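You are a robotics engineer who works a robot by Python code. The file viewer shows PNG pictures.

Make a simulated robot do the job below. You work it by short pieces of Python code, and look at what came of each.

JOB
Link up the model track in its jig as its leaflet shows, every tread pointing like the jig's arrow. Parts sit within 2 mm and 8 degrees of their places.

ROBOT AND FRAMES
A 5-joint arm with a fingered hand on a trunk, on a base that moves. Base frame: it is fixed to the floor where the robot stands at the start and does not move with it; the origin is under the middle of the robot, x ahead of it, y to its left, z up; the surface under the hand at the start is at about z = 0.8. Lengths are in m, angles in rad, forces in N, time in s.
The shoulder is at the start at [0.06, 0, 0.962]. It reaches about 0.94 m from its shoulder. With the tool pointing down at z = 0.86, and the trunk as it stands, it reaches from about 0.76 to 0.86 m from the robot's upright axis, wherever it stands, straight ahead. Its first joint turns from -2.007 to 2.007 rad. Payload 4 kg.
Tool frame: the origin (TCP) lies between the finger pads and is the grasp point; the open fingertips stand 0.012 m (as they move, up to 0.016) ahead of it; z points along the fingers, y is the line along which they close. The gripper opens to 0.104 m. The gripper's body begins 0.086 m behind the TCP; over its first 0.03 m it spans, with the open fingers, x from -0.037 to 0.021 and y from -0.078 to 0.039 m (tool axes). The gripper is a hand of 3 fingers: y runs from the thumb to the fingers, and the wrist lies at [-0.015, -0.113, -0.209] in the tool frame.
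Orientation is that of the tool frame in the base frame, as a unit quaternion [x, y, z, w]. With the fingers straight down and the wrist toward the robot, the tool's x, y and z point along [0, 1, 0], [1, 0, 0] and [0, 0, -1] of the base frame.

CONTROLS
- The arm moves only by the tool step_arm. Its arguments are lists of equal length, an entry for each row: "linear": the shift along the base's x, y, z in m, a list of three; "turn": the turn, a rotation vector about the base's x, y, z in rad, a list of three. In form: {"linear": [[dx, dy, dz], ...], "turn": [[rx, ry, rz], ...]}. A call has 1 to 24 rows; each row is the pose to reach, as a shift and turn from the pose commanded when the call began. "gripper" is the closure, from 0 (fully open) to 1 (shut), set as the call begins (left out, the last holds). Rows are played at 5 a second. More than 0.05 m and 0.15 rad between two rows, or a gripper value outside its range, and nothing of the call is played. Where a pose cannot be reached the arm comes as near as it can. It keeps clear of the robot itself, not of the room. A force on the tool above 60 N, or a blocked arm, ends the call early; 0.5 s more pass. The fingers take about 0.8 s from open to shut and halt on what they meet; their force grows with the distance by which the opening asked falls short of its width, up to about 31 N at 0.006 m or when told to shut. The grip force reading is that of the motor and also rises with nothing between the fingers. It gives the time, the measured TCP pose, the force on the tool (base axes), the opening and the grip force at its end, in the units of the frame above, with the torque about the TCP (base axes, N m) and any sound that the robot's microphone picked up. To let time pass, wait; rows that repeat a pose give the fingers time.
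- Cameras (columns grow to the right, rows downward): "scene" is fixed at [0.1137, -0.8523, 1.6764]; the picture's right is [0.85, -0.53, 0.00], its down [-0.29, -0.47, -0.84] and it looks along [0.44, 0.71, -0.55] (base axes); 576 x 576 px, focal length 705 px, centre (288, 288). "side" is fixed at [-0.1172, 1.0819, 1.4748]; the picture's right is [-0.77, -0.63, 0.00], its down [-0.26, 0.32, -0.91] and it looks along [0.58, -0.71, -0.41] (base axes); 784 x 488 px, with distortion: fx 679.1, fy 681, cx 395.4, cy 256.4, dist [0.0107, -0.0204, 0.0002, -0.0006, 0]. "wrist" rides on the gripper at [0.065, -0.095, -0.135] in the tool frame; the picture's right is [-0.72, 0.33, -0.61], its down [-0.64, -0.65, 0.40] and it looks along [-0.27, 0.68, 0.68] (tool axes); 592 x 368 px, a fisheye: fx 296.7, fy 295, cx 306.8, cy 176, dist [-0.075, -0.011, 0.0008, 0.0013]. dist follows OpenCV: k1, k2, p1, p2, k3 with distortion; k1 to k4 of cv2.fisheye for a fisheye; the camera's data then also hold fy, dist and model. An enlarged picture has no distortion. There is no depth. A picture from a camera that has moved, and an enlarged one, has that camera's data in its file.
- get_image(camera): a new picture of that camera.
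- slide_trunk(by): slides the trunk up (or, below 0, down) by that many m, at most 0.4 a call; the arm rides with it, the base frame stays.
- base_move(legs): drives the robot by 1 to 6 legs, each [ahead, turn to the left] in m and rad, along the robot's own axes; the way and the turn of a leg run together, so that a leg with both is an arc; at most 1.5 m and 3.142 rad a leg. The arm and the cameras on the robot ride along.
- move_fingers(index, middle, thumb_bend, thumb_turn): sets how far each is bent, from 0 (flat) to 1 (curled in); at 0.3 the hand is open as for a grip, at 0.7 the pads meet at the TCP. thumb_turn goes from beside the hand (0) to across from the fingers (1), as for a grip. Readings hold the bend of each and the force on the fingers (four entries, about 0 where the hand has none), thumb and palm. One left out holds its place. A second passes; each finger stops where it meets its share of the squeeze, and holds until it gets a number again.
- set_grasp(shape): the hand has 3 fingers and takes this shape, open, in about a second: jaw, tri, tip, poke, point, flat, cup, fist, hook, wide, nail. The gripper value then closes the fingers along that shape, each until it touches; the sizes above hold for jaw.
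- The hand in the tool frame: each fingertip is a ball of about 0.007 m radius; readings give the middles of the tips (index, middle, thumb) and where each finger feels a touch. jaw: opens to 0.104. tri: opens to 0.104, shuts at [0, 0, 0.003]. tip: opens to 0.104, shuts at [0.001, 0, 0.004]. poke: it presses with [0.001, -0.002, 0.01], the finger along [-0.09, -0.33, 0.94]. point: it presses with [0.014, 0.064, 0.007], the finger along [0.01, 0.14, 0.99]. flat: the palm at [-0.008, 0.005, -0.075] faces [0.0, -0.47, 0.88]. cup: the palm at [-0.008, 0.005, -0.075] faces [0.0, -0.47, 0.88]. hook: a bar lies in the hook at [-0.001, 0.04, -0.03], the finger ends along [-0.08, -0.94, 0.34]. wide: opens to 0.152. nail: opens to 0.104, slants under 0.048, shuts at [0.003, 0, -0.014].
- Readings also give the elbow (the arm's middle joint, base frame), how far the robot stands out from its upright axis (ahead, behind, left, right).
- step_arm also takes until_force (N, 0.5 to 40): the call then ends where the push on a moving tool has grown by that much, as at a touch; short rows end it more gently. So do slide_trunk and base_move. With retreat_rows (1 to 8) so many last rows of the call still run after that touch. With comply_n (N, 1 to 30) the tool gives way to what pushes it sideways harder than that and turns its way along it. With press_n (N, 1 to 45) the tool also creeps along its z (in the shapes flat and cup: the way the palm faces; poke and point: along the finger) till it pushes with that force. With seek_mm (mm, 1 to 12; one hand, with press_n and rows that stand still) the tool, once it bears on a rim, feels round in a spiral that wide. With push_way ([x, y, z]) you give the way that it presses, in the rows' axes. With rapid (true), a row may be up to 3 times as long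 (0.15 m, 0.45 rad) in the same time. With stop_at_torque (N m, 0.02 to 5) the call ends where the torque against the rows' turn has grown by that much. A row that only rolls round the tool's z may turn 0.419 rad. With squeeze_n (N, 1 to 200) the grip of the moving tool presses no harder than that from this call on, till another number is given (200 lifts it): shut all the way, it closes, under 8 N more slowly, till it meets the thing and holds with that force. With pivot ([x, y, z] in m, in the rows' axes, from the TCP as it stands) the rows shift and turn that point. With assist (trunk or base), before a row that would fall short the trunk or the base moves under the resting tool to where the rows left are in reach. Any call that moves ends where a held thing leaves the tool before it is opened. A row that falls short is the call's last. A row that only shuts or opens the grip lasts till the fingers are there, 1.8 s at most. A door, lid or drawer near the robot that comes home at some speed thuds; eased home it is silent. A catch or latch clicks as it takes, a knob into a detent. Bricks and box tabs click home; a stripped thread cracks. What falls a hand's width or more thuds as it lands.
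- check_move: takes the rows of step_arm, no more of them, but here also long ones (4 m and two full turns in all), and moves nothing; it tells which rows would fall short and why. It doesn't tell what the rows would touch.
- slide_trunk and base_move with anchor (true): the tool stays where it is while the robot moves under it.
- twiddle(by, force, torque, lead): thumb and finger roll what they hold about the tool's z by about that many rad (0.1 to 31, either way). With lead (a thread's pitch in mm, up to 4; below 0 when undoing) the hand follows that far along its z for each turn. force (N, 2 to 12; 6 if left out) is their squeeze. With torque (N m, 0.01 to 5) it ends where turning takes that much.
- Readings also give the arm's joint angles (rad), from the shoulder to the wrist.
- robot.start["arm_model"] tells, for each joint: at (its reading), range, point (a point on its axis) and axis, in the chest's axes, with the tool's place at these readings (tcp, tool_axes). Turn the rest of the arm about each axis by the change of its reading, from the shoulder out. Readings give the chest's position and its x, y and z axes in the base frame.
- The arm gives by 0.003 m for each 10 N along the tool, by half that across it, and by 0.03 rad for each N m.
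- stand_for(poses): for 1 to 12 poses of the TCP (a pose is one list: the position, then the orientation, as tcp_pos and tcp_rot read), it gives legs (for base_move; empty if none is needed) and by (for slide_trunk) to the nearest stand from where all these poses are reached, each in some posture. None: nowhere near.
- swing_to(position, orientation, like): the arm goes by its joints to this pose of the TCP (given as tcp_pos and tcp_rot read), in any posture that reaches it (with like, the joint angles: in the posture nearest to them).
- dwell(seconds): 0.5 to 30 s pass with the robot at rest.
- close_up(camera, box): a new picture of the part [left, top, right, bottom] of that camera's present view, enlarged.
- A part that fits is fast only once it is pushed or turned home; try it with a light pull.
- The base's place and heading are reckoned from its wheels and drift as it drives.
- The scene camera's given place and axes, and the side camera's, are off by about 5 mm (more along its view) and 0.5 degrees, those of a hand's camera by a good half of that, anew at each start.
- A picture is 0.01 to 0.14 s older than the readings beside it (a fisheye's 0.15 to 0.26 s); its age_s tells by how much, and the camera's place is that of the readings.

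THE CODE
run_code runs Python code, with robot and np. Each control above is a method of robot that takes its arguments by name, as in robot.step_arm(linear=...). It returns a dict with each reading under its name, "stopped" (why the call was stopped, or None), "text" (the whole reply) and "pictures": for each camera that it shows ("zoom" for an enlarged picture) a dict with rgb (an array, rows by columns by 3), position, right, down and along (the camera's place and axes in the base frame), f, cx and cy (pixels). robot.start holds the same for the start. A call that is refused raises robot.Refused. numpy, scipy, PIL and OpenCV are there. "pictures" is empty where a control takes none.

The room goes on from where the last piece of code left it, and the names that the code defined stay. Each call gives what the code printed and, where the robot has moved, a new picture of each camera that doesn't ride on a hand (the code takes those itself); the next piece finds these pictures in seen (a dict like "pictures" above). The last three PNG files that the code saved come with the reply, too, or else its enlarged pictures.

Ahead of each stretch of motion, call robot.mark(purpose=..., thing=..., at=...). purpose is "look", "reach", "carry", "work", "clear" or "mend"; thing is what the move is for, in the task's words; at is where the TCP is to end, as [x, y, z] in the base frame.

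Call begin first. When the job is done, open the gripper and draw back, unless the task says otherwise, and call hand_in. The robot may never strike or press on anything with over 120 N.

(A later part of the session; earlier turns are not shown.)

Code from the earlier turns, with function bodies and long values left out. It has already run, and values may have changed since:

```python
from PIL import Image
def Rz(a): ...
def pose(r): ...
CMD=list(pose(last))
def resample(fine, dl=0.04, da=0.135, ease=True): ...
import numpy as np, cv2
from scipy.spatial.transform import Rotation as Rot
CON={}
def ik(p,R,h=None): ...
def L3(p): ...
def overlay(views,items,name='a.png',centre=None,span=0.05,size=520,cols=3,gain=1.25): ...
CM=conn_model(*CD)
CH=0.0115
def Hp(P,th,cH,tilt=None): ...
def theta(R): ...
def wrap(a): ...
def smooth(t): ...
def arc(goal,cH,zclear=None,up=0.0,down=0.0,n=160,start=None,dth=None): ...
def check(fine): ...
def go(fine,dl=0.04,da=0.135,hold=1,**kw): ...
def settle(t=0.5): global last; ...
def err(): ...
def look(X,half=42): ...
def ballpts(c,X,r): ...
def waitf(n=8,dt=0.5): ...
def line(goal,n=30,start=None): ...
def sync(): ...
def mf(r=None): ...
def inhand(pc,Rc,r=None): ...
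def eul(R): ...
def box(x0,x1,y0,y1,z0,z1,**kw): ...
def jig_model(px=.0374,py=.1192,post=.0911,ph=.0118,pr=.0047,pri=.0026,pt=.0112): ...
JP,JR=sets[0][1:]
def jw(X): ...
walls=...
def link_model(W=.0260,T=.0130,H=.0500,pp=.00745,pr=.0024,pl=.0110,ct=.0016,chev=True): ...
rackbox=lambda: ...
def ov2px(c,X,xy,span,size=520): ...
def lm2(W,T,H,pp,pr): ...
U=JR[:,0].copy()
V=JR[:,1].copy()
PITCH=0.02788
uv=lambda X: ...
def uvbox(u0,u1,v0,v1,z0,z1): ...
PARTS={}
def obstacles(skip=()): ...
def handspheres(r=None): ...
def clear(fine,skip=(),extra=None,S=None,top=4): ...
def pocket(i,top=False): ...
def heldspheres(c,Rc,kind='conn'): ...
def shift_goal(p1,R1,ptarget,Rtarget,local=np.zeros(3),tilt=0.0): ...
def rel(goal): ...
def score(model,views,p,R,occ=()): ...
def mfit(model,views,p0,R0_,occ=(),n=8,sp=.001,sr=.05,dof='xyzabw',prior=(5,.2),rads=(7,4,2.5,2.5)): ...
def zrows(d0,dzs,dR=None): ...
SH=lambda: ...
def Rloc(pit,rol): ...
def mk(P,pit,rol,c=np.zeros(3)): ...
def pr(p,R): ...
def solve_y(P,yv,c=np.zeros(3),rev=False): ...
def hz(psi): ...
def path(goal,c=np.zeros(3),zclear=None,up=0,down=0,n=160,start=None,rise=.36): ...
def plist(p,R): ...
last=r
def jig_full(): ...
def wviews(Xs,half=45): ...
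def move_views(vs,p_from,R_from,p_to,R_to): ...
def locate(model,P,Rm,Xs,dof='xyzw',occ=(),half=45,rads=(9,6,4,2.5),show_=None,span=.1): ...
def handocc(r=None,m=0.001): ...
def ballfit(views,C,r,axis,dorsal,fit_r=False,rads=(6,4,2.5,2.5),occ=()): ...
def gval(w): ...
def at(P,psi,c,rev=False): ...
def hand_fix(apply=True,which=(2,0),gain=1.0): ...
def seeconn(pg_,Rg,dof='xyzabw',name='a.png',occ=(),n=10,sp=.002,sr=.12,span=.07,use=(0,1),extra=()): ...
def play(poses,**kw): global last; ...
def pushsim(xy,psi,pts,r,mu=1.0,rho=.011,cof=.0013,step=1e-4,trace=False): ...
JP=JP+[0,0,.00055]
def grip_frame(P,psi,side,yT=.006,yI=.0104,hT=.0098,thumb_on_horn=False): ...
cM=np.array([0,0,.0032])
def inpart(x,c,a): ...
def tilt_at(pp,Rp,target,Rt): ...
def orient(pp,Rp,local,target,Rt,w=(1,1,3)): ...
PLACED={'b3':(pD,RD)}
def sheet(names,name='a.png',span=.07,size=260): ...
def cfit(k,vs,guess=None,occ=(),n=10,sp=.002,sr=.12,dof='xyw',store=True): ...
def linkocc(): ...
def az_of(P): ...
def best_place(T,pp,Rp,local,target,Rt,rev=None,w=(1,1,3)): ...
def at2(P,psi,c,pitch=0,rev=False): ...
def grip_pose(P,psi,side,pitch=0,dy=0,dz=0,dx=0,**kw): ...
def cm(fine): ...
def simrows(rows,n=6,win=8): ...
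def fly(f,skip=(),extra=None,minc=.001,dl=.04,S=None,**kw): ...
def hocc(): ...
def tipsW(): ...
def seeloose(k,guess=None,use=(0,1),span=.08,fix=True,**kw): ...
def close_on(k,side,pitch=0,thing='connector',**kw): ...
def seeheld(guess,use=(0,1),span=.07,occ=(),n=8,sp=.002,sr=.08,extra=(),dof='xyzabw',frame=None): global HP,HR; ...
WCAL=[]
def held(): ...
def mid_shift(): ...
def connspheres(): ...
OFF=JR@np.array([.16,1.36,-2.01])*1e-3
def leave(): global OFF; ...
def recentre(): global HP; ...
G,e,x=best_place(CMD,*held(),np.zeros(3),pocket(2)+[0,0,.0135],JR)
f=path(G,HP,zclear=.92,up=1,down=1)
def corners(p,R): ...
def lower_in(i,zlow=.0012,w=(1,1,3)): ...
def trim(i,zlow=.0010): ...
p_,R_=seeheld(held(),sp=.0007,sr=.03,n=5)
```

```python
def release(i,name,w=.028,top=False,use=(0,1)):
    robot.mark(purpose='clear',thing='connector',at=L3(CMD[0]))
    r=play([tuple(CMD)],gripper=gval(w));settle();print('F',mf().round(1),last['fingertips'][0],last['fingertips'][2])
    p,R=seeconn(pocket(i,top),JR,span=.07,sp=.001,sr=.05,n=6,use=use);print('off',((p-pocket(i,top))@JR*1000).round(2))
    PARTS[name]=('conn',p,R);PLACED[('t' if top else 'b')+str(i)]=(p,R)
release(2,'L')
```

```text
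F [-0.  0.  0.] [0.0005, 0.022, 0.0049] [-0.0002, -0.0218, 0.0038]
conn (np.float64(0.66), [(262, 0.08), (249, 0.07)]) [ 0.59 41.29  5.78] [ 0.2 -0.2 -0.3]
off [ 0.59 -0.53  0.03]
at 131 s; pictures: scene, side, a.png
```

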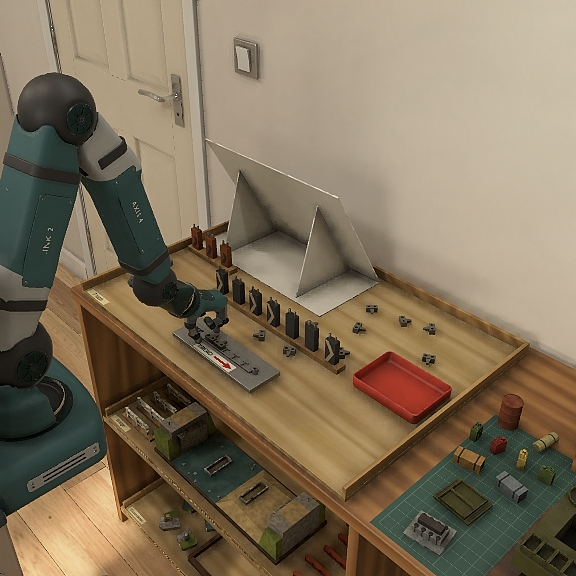

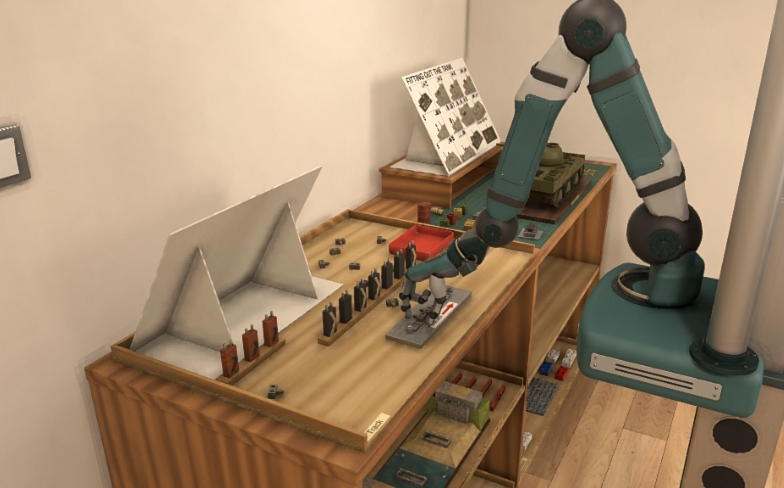

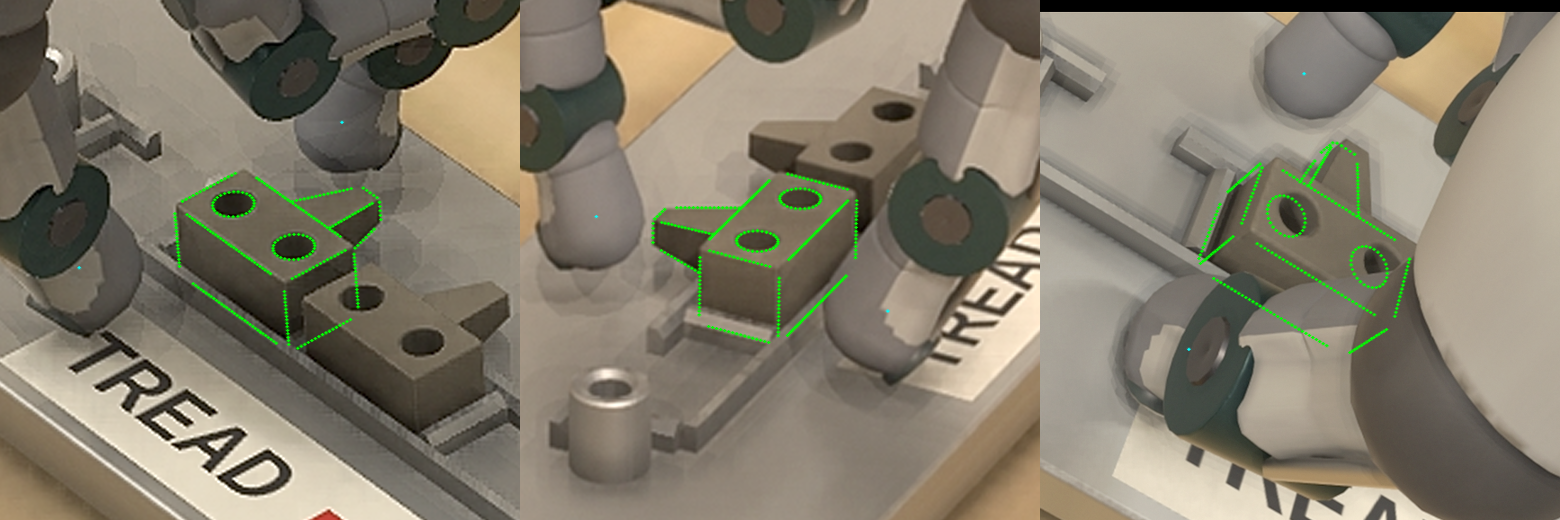

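```python
def socc(p,R,r=None):
    r=r or last;p0,R0_=pose(r);return [(p+R@R0_.T@(a-p0),p+R@R0_.T@(b-p0),rr) for a,b,rr in handocc(r)]
vs=look(PLACED['b2'][0],50);v2=move_views([vs[2]],*pose(last),*CMD)[0]
rec=WCAL+[(v2,CMD[0].copy(),CMD[1].copy(),CM,*PLACED['b2'],.7)]
m=Image.new('RGB',(390*4,390*2))
for j,(v,p,R,mod,p1,R1,sc) in enumerate(rec):
    oc=[(p+R@np.array(a),p+R@np.array(b),rr) for a,b,rr in [([0,-.013,.003],[.002,-.03,-.045],.0105),([.002,-.03,-.045],[.004,-.048,-.098],.016)]] if j<4 else hocc()
    p2,R2,info=mfit(mod,[v],p1+R@[-.001,0,-.001],R1,occ=oc,n=10,sp=.0015,sr=0,dof='xyz',rads=(10,6,4,2.5),prior=(6,.5))
    print(j,info,'d tool',(R.T@(p2-p1)*1000).round(2),'part in tool',(R.T@(p2-p)*1000).round(2))
    overlay([v],[(mod,p2,R2)],span=.06,size=390,name='/tmp/t.png');m.paste(Image.open('/tmp/t.png'),((j%4)*390,(j//4)*390))
m.save('a.png');print(hand_fix(apply=False))
```

```text
0 (np.float64(0.32), [(76, 0.16)]) d tool [  8.16 -15.88 -21.17] part in tool [ -0.15 -18.87 -16.32]
1 (np.float64(0.33), [(5, 0.0)]) d tool [-0.32 -4.84  2.21] part in tool [-9.77 -6.31  8.61]
2 (np.float64(0.42), [(15, 0.09)]) d tool [-1.68 -2.07 -1.14] part in tool [-12.33  -2.43   4.58]
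3 (np.float64(0.42), [(34, 0.13)]) d tool [ 0.9  -5.15 -5.08] part in tool [-9.12 -5.   -0.01]
4 (np.float64(0.78), [(149, 0.04)]) d tool [ 0.73 -1.54 -4.16] part in tool [-11.08  -1.3    3.1 ]
 tip 2 off [0.28 0.05 0.38] ([23, 25], 0.08)
 tip 0 off [ 0.64  0.09 -0.36] ([33, 31], 0.05)
[array([0.0003, 0.0001, 0.0004]), array([ 0.0006,  0.0002, -0.0004])]
at 131 s; pictures: t.png, a.png
```

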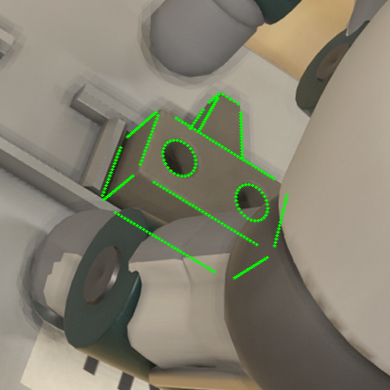

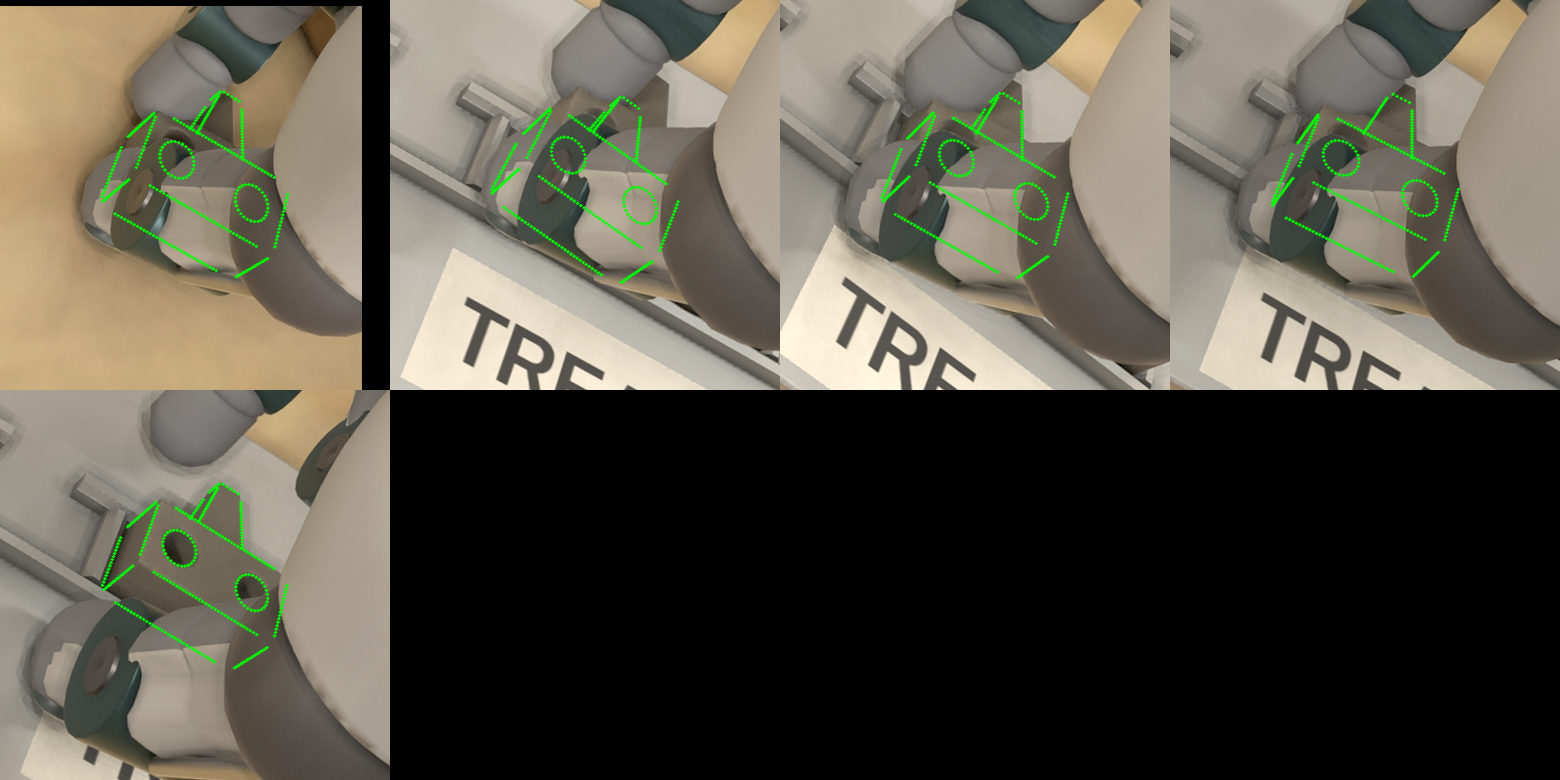

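```python
WD0=np.array([.8,-1.1,-4.16])*1e-3;WPOS=np.array([.065,-.095,-.135])
def local_fix(mod,p1,R1,vw,apply=True,occ=()):
    global OFF
    p,R=CMD;A=[np.eye(3)/2.5];b=[np.zeros(3)]
    p2,R2,info=mfit(mod,[vw],p1+R@WD0,R1,occ=hocc()+list(occ),n=10,sp=.002,sr=0,dof='xyz',rads=(12,7,4,2.5),prior=(8,.5))
    d=-(p2-p1-R@WD0)*1000;ray=p1-(p+R@WPOS);ray/=np.linalg.norm(ray);L_=np.eye(3)-np.outer(ray,ray)
    print(' wrist',info,'lateral',(L_@d@JR).round(2),'depth',(d@ray).round(2))
    if info[0]>.5 and info[1][0][0]>40: A+=[L_/.35,ray[None]/2];b+=[L_@d/.35,np.array([d@ray/2])]
    for o in hand_fix(apply=False): A.append(np.eye(3)/.8);b.append(o*1000/.8)
    x=np.linalg.lstsq(np.vstack(A),np.concatenate(b),rcond=None)[0]*1e-3;print(' hand off',(x@JR*1000).round(2))
    if apply: CMD[0]=CMD[0]+x;OFF=OFF+x
    return x if apply else np.zeros(3)
def seeloose(k,guess=None,use=(0,1),span=.08,fix=True,**kw):
    P=(guess or CON[k])[0];vs=look(P,55);vs[2]=move_views([vs[2]],*pose(last),*CMD)[0]
    p1,R1,info=cfit(k,[vs[i] for i in use],guess=guess,occ=hocc()+linkocc(),**kw)
    old=list(CMD);local_fix(CM,p1,R1,vs[2],apply=fix);vs[2]=move_views([vs[2]],*old,CMD[0]-CMD[1]@WD0,CMD[1])[0]
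    t=tipsW();print(' index',(R1.T@(t[0]-p1)*1000).round(1),'thumb',(R1.T@(t[2]-p1)*1000).round(1))
    overlay(vs,[(CM,p1,R1),(np.array(last['fingertips']),*CMD)],centre=P,span=span);return p1,R1
def sq_pose(P,psi,side,h,pitch=1,yH=.0108,hT=.0099,dy=0,dz=0,rev=False):
    """pinch with heading h (thumb to index); the ball on the horn's side meets the face at side*yH"""
    toh=np.cos(psi-h)<0;R=Rz(psi);rH,rB=(.0077,.0070) if toh else (.0070,.0077)
    H=P+R@[.0059+rH,side*(yH+dy),0];d=hz(h)*(1 if toh else -1);Ln=(.0118+rH+rB)/abs(d@R[:,0]);M=H+d*Ln/2;M[2]=P[2]-CH/2+hT+dz
    return at2(M,h,cM,pitch,rev)
def sq_held(T,psi,side):
    """pose of the connector once it has squared itself in the pinch"""
    h=np.arctan2(T[1][1,1],T[1][0,1]);toh=np.cos(psi-h)<0;R=Rz(h+np.pi*toh);return T[0]+T[1]@cM-R@[0,side*.0105,.0041],R
def best_heading(P,psi,side,target,rev=False,pitch=1):
    o=[]
    for dh in np.radians(np.arange(-30,30.1,1)):
        h=az_of(P)+dh+np.pi*rev;T=sq_pose(P,psi,side,h,pitch,rev=rev);G,e,x=best_place(T,*sq_held(T,psi,side),np.zeros(3),target,JR);o.append((abs(e[0])+2*abs(e[2]),h,e,x))
    s,h,e,x=min(o,key=lambda t:t[0]);print('heading rel',round(np.degrees(h-az_of(P))),'turn needed',round(np.degrees(wrap(2*(h-psi))/2),1),'rest',e,x);return h
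P,psi=CON['J'];hJ=best_heading(P,psi,1,pocket(1))
T0_=sq_pose(P,psi,1,hJ,dy=.0015,dz=.004)
f=path(T0_,cM,zclear=.92,up=1,down=1)
robot.mark(purpose='reach',thing='connector',at=L3(T0_[0]))
fly(f)
_=seeloose('J',n=4,sp=.001,sr=.05)
```

```text
heading rel -22 turn needed 12.5 rest [-0.3 -0.1  0. ] [ 3.85 -2.71]
reach 0.642 q4max 2.56 q2min 0.08 roll 0.24 0.43 jump 0.01
Traceback (most recent call last):
  File "code86", line 37, in <module>
    fly(f)
    ~~~^^^
  File "code79", line 8, in fly
    assert check(f);c=clear(simrows(resample(f,dl)),skip=skip,extra=extra,S=S);assert c>minc,'too close'
           ~~~~~^^^
AssertionError
at 131 s; pictures: none, as the robot has not moved
```

```python
def path(goal,c=np.zeros(3),zclear=None,up=0,down=0,n=160,start=None,rise=.36,q4=2.54):
    p0,R0_=start or CMD;p1,R1=goal;A=p0+R0_@c;B=p1+R1@c;a0=np.array(pr(p0,R0_));a1=np.array(pr(p1,R1))
    zc=None if zclear is None else max(zclear,A[2],B[2]);a=.16 if up else 0.;b=.16 if down else 0.;out=[]
    for t in np.linspace(0,1,n):
        f=smooth((t-a)/(1-a-b));X=A+(B-A)*f
        if zc is not None: X[2]=zc-(zc-A[2])*(1-np.clip(t/rise,0,1))**2-(zc-B[2])*(1-np.clip((1-t)/rise,0,1))**2
        x=a0+(a1-a0)*f;T=mk(X,x[0],x[1],c);ex=ik(*T)[0][3]-q4
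        if ex>0: T=mk(X,x[0]+ex*1.6*min(1,t/.05,(1-t)/.05),x[1],c)
        out.append(T)
    return out
def check(fine):
    Q=np.array([ik(p,R)[0] for p,R in fine[::4]]);dd=max(ik(p,R)[1] for p,R in fine[::4])
    print('reach',round(dd,3),'q4max',Q[:,3].max().round(3),'q2min',Q[:,1].min().round(2),'roll',Q[:,6].min().round(2),Q[:,6].max().round(2),'jump',abs(np.diff(Q[:,6])).max().round(2))
    return dd<0.6965 and Q[:,3].max()<2.558 and abs(Q[:,6]).max()<2.99 and abs(np.diff(Q[:,6])).max()<1 and abs(Q[:,5]).max()<1.98
f=path(T0_,cM,zclear=.92,up=1,down=1)
fly(f)
_=seeloose('J',n=4,sp=.001,sr=.05)
```

```text
reach 0.642 q4max 2.556 q2min 0.08 roll 0.24 0.43 jump 0.01
clearance mm [('Lhorn', np.float64(2.0), 0), ('plate', np.float64(2.4), 0), ('Jhorn', np.float64(4.4), 104), ('J', np.float64(8.2), 104)]
t 134.7 F [-0.2 -0.3 -0.2] err [ 0.9  1.8 -2.8]
J (np.float64(0.61), [(253, 0.07), (312, 0.16)]) u,v,z 0.9509 -0.2235 0.8168 horn-U 130.8 rel 145.3 moved [-0.1  0.   0. ]
 wrist (np.float64(0.75), [(307, 0.07)]) lateral [ 0.14  3.39 -1.5 ] depth -5.08
 tip 2 off [-0.82  2.16  1.93] ([12, 29], 0.2)
 tip 0 off [-0.94  2.16  0.18] ([27, 42], 0.14)
 hand off [-0.6   3.72  0.05]
 index [-17.9   1.6   7.1] thumb [24.7 12.2  7.2]
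at 135 s; pictures: scene, side, a.png
```

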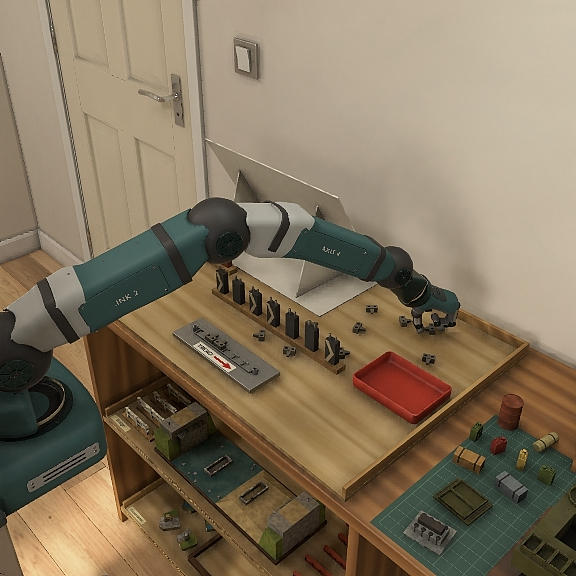

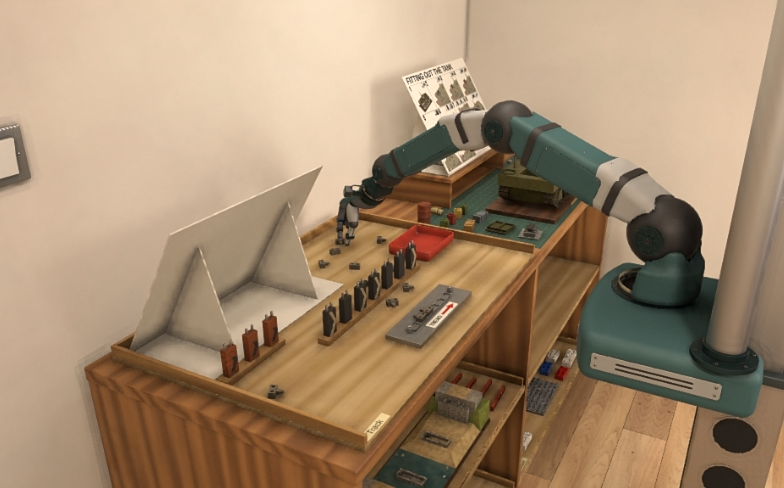

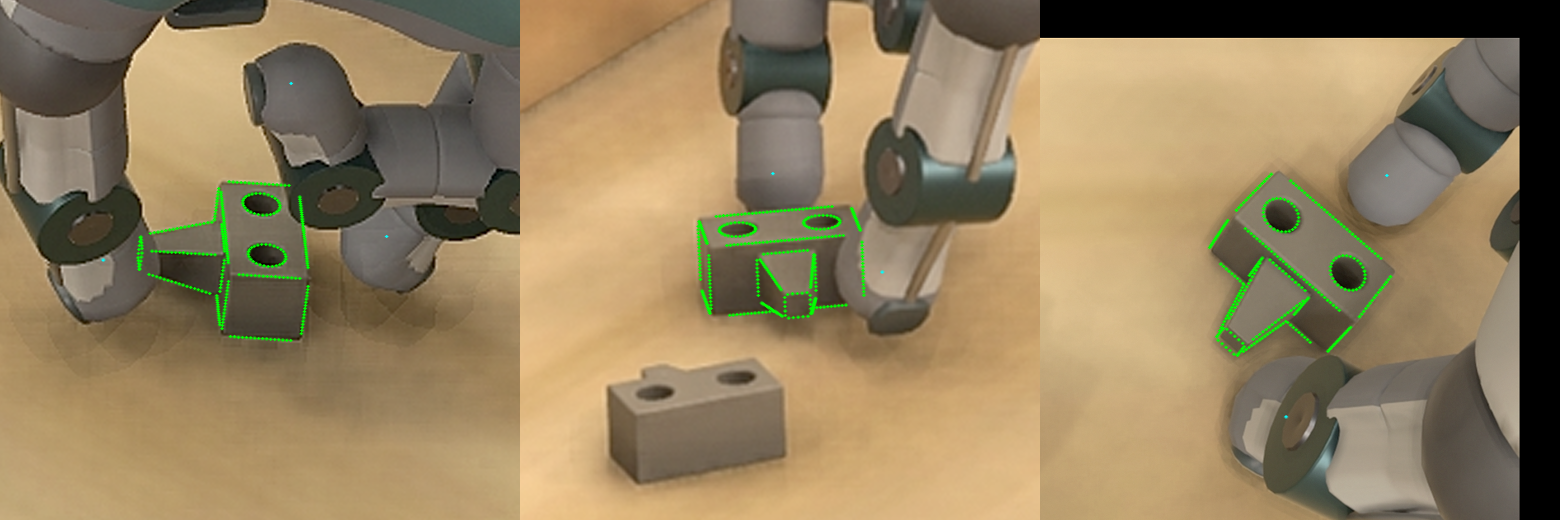

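```python
def close_sq(k,side,h,pitch=1,rev=False,w=.021,**kw):
    global HP,HR
    P,psi=CON[k];T=sq_pose(P,psi,side,h,pitch,rev=rev,**kw)
    robot.mark(purpose='reach',thing='connector',at=L3(T[0]))
    r=play([T],gripper=gval(w));print('F',mf().round(1))
    r=play([T],gripper=1.0,squeeze_n=8);settle();print('F',mf().round(1),'grip',last['grasp_force'],last['grip_width'],last['fingertips'][0],last['fingertips'][2],last['touch'])
    p,R=sq_held(T,psi,side);return p+mid_shift(),R
g=close_sq('J',1,hJ,hT=.0094);_=seeheld(g)
```

```text
F [-0.4 -0.2  0.5]
F [0.1 0.1 0.6] grip 7.3 0.0139 [0.0011, 0.0092, 0.0033] [0.0006, -0.0128, 0.0019] [[0.0021, 0.0044, 0.0031], None, [-0.0008, -0.0067, 0.0029]]
held (np.float64(0.71), [(120, 0.09), (236, 0.08)]) jig [ 357.55 -225.48   -6.11] ypr [137.8  -0.3  -0.4] 
 index [-9.4  6.3  4.1] thumb [12.4  9.3  4.8]
at 136 s; pictures: scene, side, a.png
```

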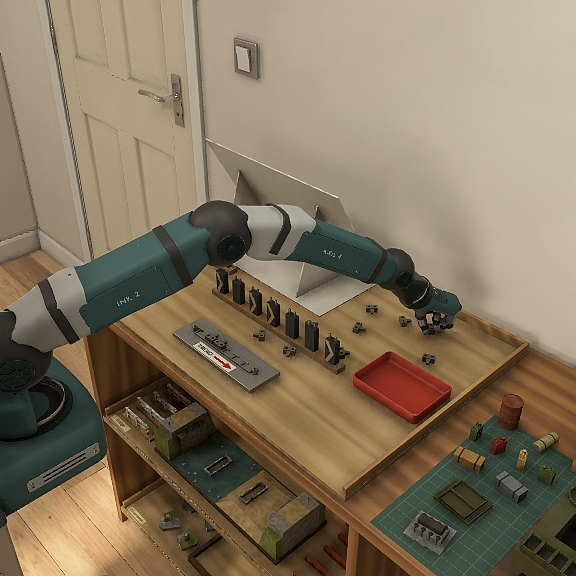

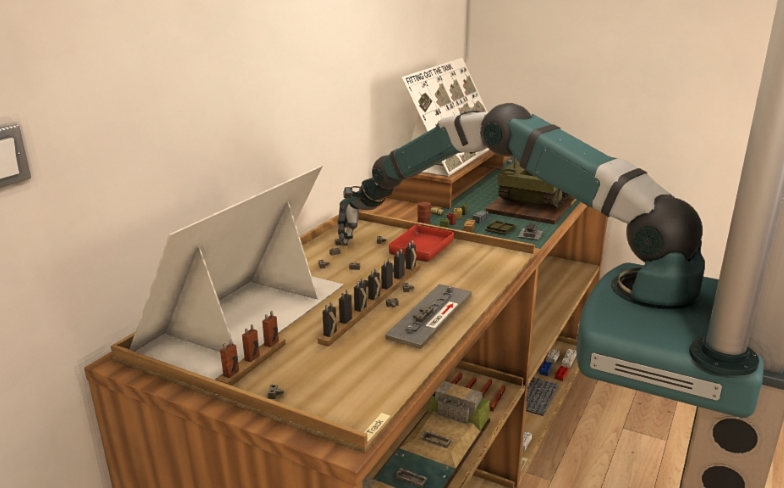

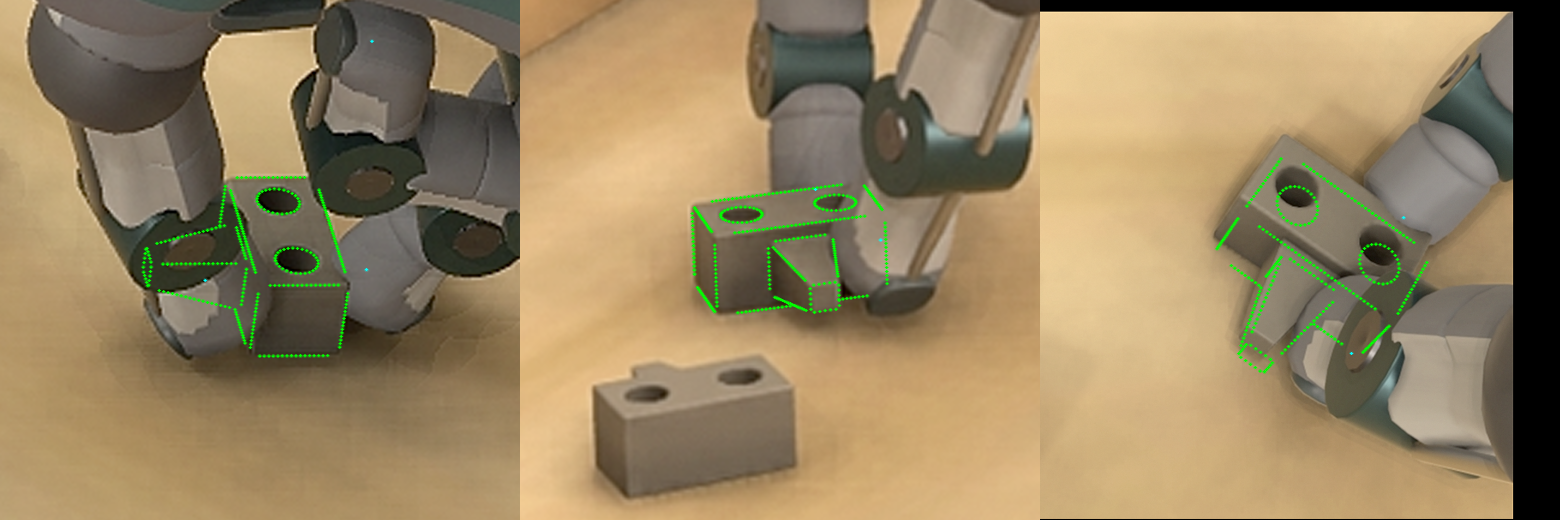

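```python
def carry(k,i,top=False,h=.0125,zc=.92,**kw):
    recentre();leave();PARTS.pop(k,None);CON.pop(k,None)
    G,e,x=best_place(CMD,*held(),np.zeros(3),pocket(i,top)+[0,0,h],JR);print('rest error',e,x)
    f=path(G,HP,zclear=zc,up=1,down=1,**kw)
    robot.mark(purpose='carry',thing='connector',at=L3(G[0]))
    return f
f=carry('J',1);print(check(f),len(resample(f)));clear(simrows(resample(f)),extra=connspheres(),top=8);cm(f)
print(np.array([[p@U,p@V,p[2],np.degrees(np.arccos(-R[2,2]))] for p,R in resample(f)[::3]]).round(3))
```

```text
rest error [ 4.2  1.3 -0.5] [ 3.85 -2.84]
reach 0.648 q4max 1.582 q2min 0.65 roll -2.84 0.42 jump 0.18
True 35
clearance mm [('postL', np.float64(4.7), 218), ('L', np.float64(5.0), 218), ('board', np.float64(11.2), 104), ('plate', np.float64(11.9), 218), ('Lhorn', np.float64(13.8), 218), ('link5pins', np.float64(25.2), 126), ('link4pins', np.float64(26.5), 140), ('Ihorn', np.float64(32.6), 2)]
would fall short: row 14, 15, 16, 17, 18, 19 (row 14: the arm can't take that pose from this posture; short by 0.032 m and 6.004 rad; another posture of the arm reaches the last pose; with assist the robot looks for a place from which the rows are in reach)
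fingertips at the last pose, as now bent (
[[ 0.945 -0.233  0.843 15.607]
 [ 0.927 -0.216  0.92   8.214]
 [ 0.894 -0.184  0.928  9.627]
 [ 0.862 -0.152  0.929 20.46 ]
 [ 0.83  -0.12   0.928 29.293]
 [ 0.797 -0.088  0.927 35.221]
 [ 0.762 -0.056  0.926 37.929]
 [ 0.727 -0.025  0.925 37.29 ]
 [ 0.69   0.005  0.925 33.386]
 [ 0.653  0.034  0.925 26.542]
 [ 0.616  0.063  0.921 17.48 ]
 [ 0.591  0.082  0.868 11.181]]
at 136 s; pictures: scene, side
```

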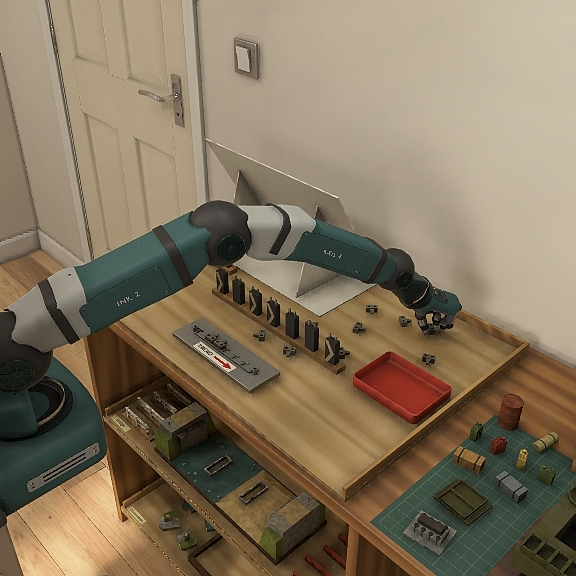

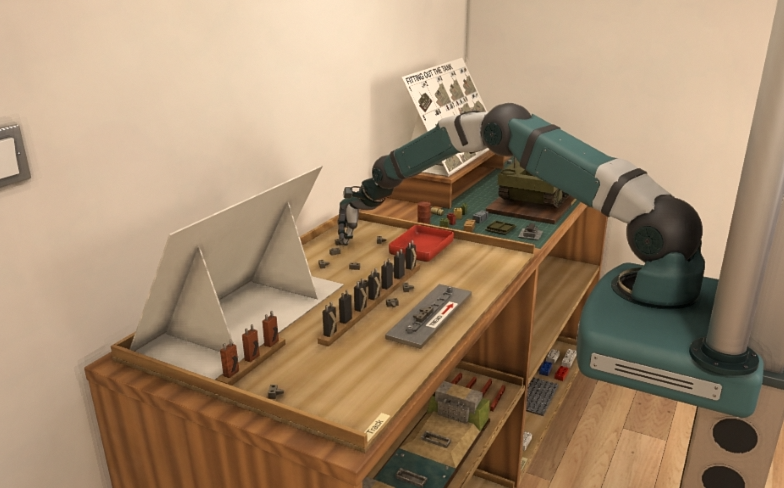

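```python
def rows_of(poses,ref=None):
    p0,R0_=ref or CMD;W=[];prev=np.zeros(3)
    for p,R in poses:
        w=Rot.from_matrix(R@R0_.T).as_rotvec();a=np.linalg.norm(w)
        if a>1.5:
            w2=w*(a-2*np.pi)/a
            if np.linalg.norm(w2-prev)<np.linalg.norm(w-prev): w=w2
        W.append([float(v) for v in w]);prev=w
    return [[float(v) for v in p-p0] for p,R in poses],W
def path(goal,c=np.zeros(3),zclear=None,up=0,down=0,n=160,start=None,rise=.36,q4=2.54,bow=np.zeros(3)):
    p0,R0_=start or CMD;p1,R1=goal;A=p0+R0_@c;B=p1+R1@c;a0=np.array(pr(p0,R0_));a1=np.array(pr(p1,R1))
    zc=None if zclear is None else max(zclear,A[2],B[2]);a=.16 if up else 0.;b=.16 if down else 0.;out=[]
    for t in np.linspace(0,1,n):
        f=smooth((t-a)/(1-a-b));X=A+(B-A)*f+bow*4*f*(1-f)
        if zc is not None: X[2]=zc-(zc-A[2])*(1-np.clip(t/rise,0,1))**2-(zc-B[2])*(1-np.clip((1-t)/rise,0,1))**2
        x=a0+(a1-a0)*f;T=mk(X,x[0],x[1],c);ex=ik(*T)[0][3]-q4
        if ex>0: T=mk(X,x[0]+ex*1.6*min(1,t/.05,(1-t)/.05),x[1],c)
        out.append(T)
    return out
def rowplan(f,dl=.04):
    """rows for one call; a long turn gets somewhat longer rows so that the flight does not stop halfway"""
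    for da in (.135,.145,.16,.18,.2,.22,.25):
        rows=resample(f,dl,da)
        if len(rows)<=24: break
    return rows,da>.146
def fly(f,skip=(),extra=None,minc=.001,dl=.04,S=None,dry=False,**kw):
    rows,rapid=rowplan(f,dl);ok=check(f);c=clear(simrows(rows),skip=skip,extra=extra,S=S,top=5);lin,trn=rows_of(rows[:24])
    t=robot.check_move(linear=lin,turn=trn)['text'].split('\n')[0];print(len(rows),'rows','rapid' if rapid else '',t[:200])
    if dry: return
    assert ok and c>minc and 'every row' in t,'not flown'
    if rapid: kw['rapid']=True
    r=play(rows,**kw);settle();print('t',last['clock'],'F',mf().round(1),'err',err()[0]);return r
f=carry('J',1,bow=-.07*U-.02*V);fly(f,extra=connspheres(),dry=True)
rows,_=rowplan(f);print(np.array([[p@U,p@V,p[2]] for p,R in rows]).round(3)[[0,1,2,3,-5,-4,-3,-2,-1]], max(Rot.from_matrix(b[1]@a[1].T).magnitude() for a,b in zip(rows[:-1],rows[1:])))
```

```text
rest error [ 4.2  1.3 -0.5] [ 3.85 -2.84]
reach 0.645 q4max 1.656 q2min 0.55 roll -2.84 0.42 jump 0.18
clearance mm [('postL', np.float64(4.7), 152), ('L', np.float64(5.0), 152), ('plate', np.float64(11.9), 152), ('Lhorn', np.float64(13.8), 152), ('link6pins', np.float64(23.2), 66)]
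24 rows rapid every row is in reach
[[ 0.945 -0.233  0.843]
 [ 0.945 -0.233  0.881]
 [ 0.93  -0.227  0.913]
 [ 0.898 -0.214  0.923]
 [ 0.603  0.045  0.923]
 [ 0.596  0.063  0.92 ]
 [ 0.591  0.081  0.906]
 [ 0.591  0.082  0.868]
 [ 0.591  0.082  0.849]] 0.21180292343442939
at 136 s; pictures: scene, side
```

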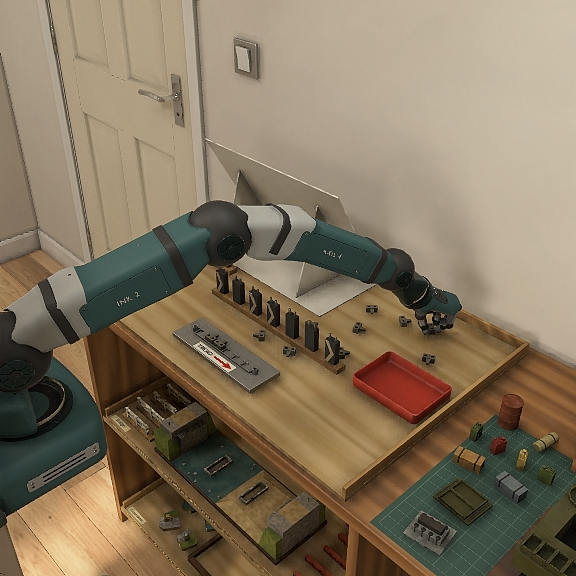

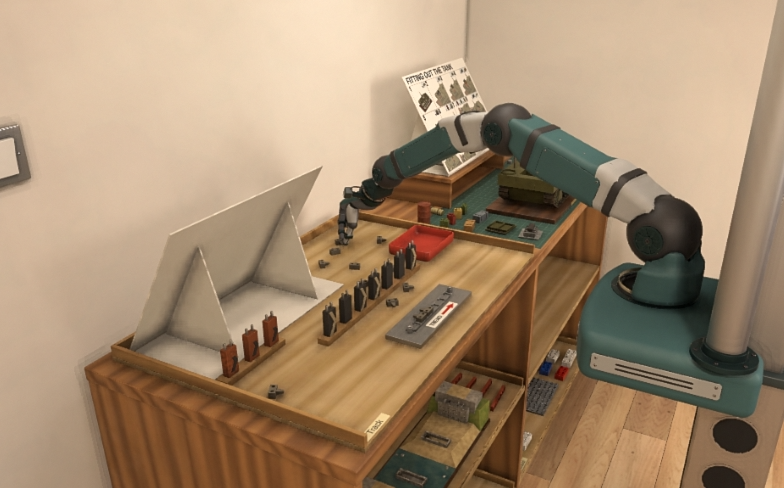

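```python
f=carry('J',1,h=.018,bow=-.07*U-.02*V);fly(f,extra=connspheres())
print(last['grasp_force'],last['fingertips'],last['joint angles']);hand_fix(apply=False)
_=seeheld(held(),extra=[(walls,JP,JR)],n=12)
```

```text
rest error [ 4.2  1.3 -0.5] [ 3.85 -2.84]
reach 0.645 q4max 1.656 q2min 0.55 roll -2.84 0.42 jump 0.18
clearance mm [('L', np.float64(7.7), 152), ('postL', np.float64(8.5), 152), ('Lhorn', np.float64(16.0), 152), ('plate', np.float64(17.4), 152), ('link6pins', np.float64(23.2), 66)]
24 rows rapid every row is in reach
t 142.3 F [ 0.4 -0.2  0.1] err [ 2.7 -0.4 -2.4]
8.2 [[0.0007, 0.0091, 0.0044], [-0.0082, -0.0017, -0.0581], [-0.0001, -0.0121, 0.0032]] [-0.321, 0.777, 0.0, 1.569, 0.0, 1.503, -2.841]
 tip 2 off [-0.71  1.22  0.04] ([12, 6], 0.14)
 tip 0 off [ 0.5  -1.47 -0.14] ([21, 23], 0.09)
held (np.float64(0.73), [(258, 0.07), (71, 0.05)]) jig [ 0.63 67.25 22.21] ypr [2.  1.  5.2] 
 index [-11.3   9.5   4.2] thumb [ 9.8 11.8  4.6]
at 142 s; pictures: scene, side, a.png
```

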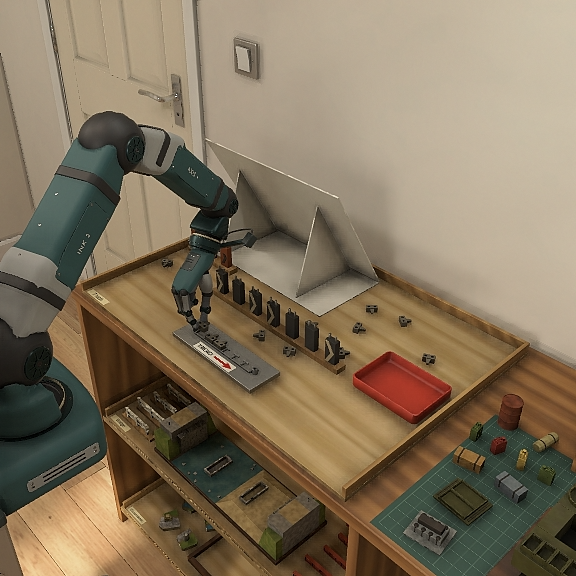

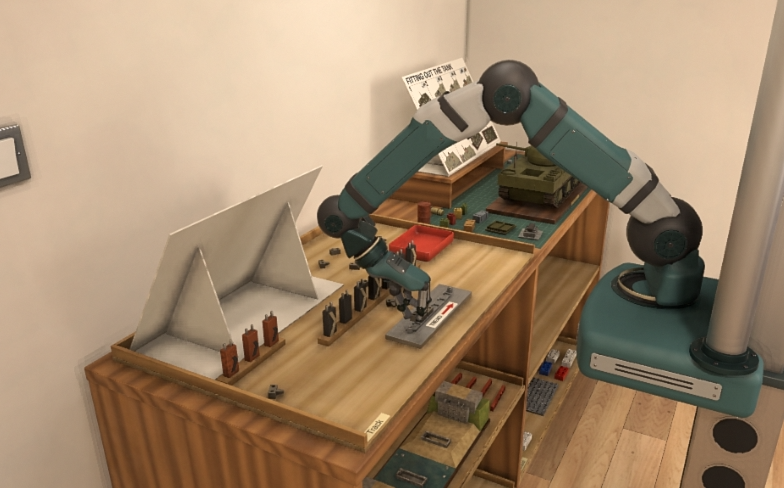

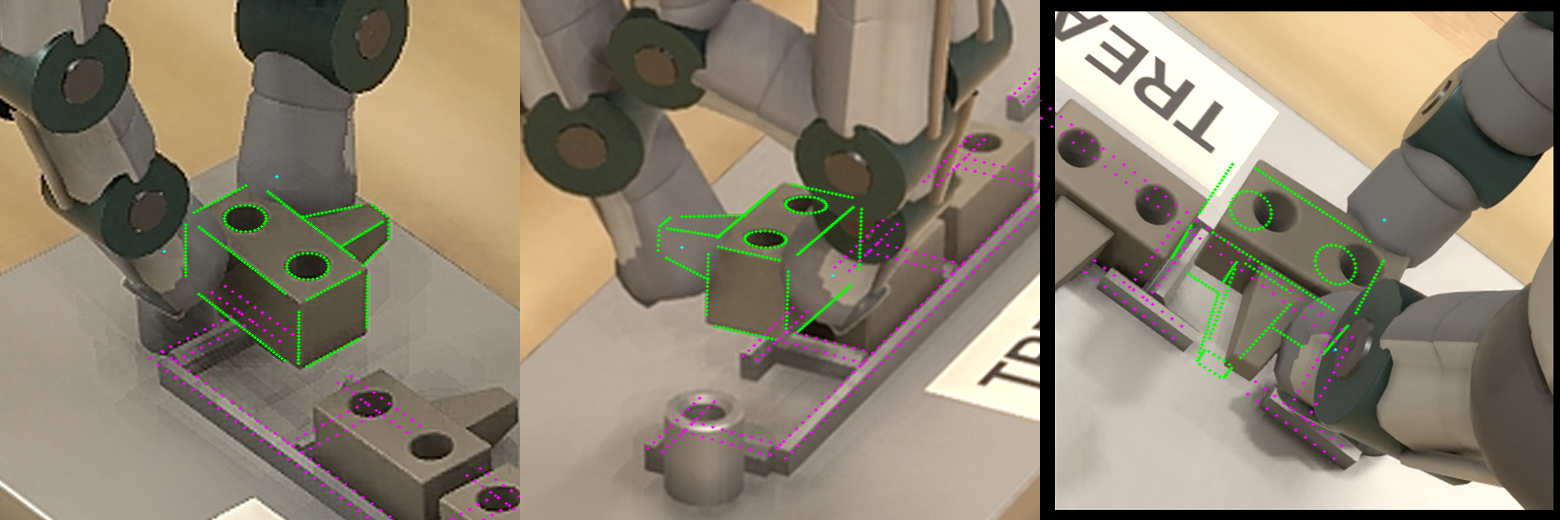

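```python
lower_in(1,zlow=.0006)
p_,R_=seeheld(held(),sp=.0007,sr=.03,n=5);print(corners(p_,R_),'pocket Y',round(2.5*PITCH*1000-11.75,2),round(2.5*PITCH*1000+11.75,2))
```

```text
rest error [ 2.7  0.9 -0.3] [ 3.86 -2.78] [-0.34  0.81  0.    1.56  0.    1.49 -2.78]
F [ 0.2 -0.2  0.2] 8.2 [0.0007, 0.0091, 0.0044] [-0.0001, -0.0121, 0.0032]
held (np.float64(0.62), [(245, 0.07), (34, 0.15)]) jig [-0.96 68.64  7.5 ] ypr [0.8 1.8 1.2] 
 index [-10.1  10.4   3.6] thumb [11.1 12.3  4.4]
[[-6.89, 56.93, 1.68], [-7.19, 80.43, 2.19], [4.91, 57.09, 1.32], [4.61, 80.59, 1.83]] pocket Y 57.95 81.45
at 144 s; pictures: scene, side, a.png
```

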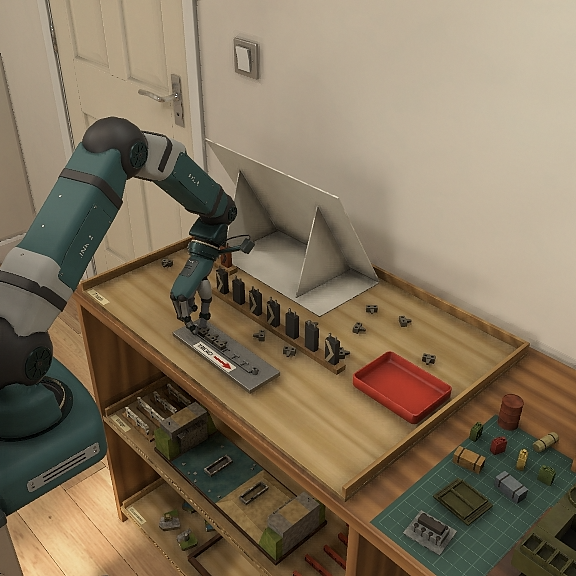

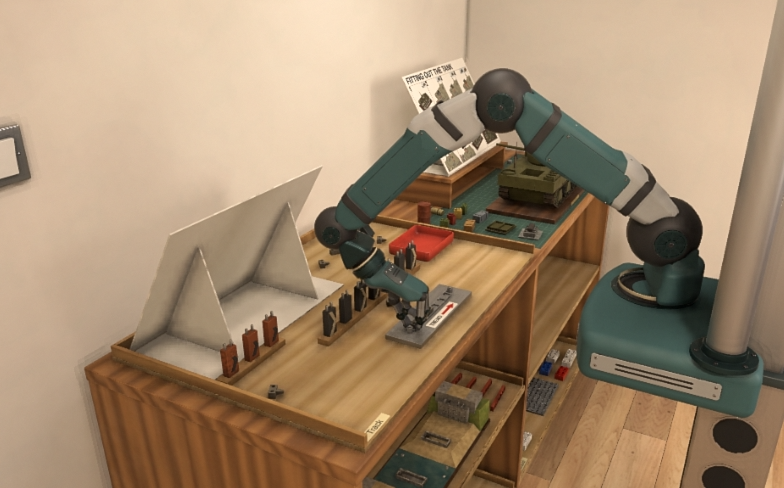

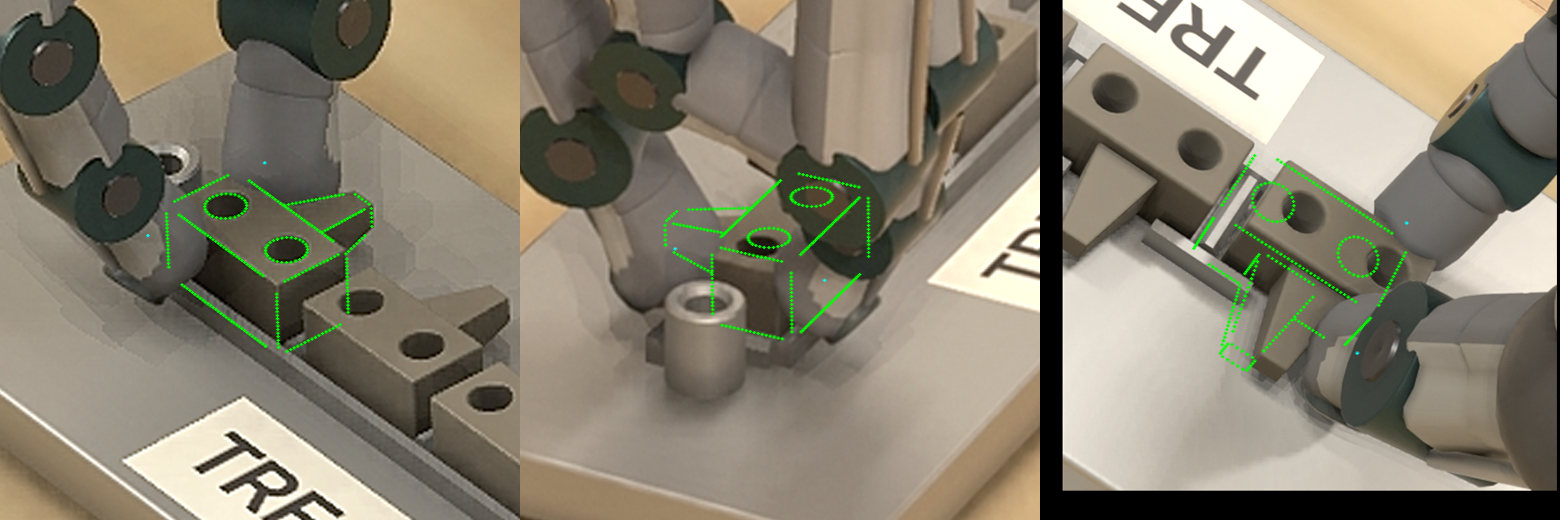

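```python
release(1,'J');_=hand_fix(apply=False)
```

```text
F [ 0.2 -0.2 -0.3] [-0.0004, 0.0205, 0.0044] [0.0001, -0.0219, 0.0034]
conn (np.float64(0.68), [(274, 0.06), (166, 0.06)]) [ 0.21 69.68  5.8 ] [-0.4 -0.   0.1]
off [ 0.21 -0.02  0.05]
 tip 2 off [ 2.   -0.61 -0.55] ([33, 31], 0.09)
 tip 0 off [ 0.89 -1.42 -0.85] ([19, 22], 0.04)
at 146 s; pictures: scene, side, a.png
```

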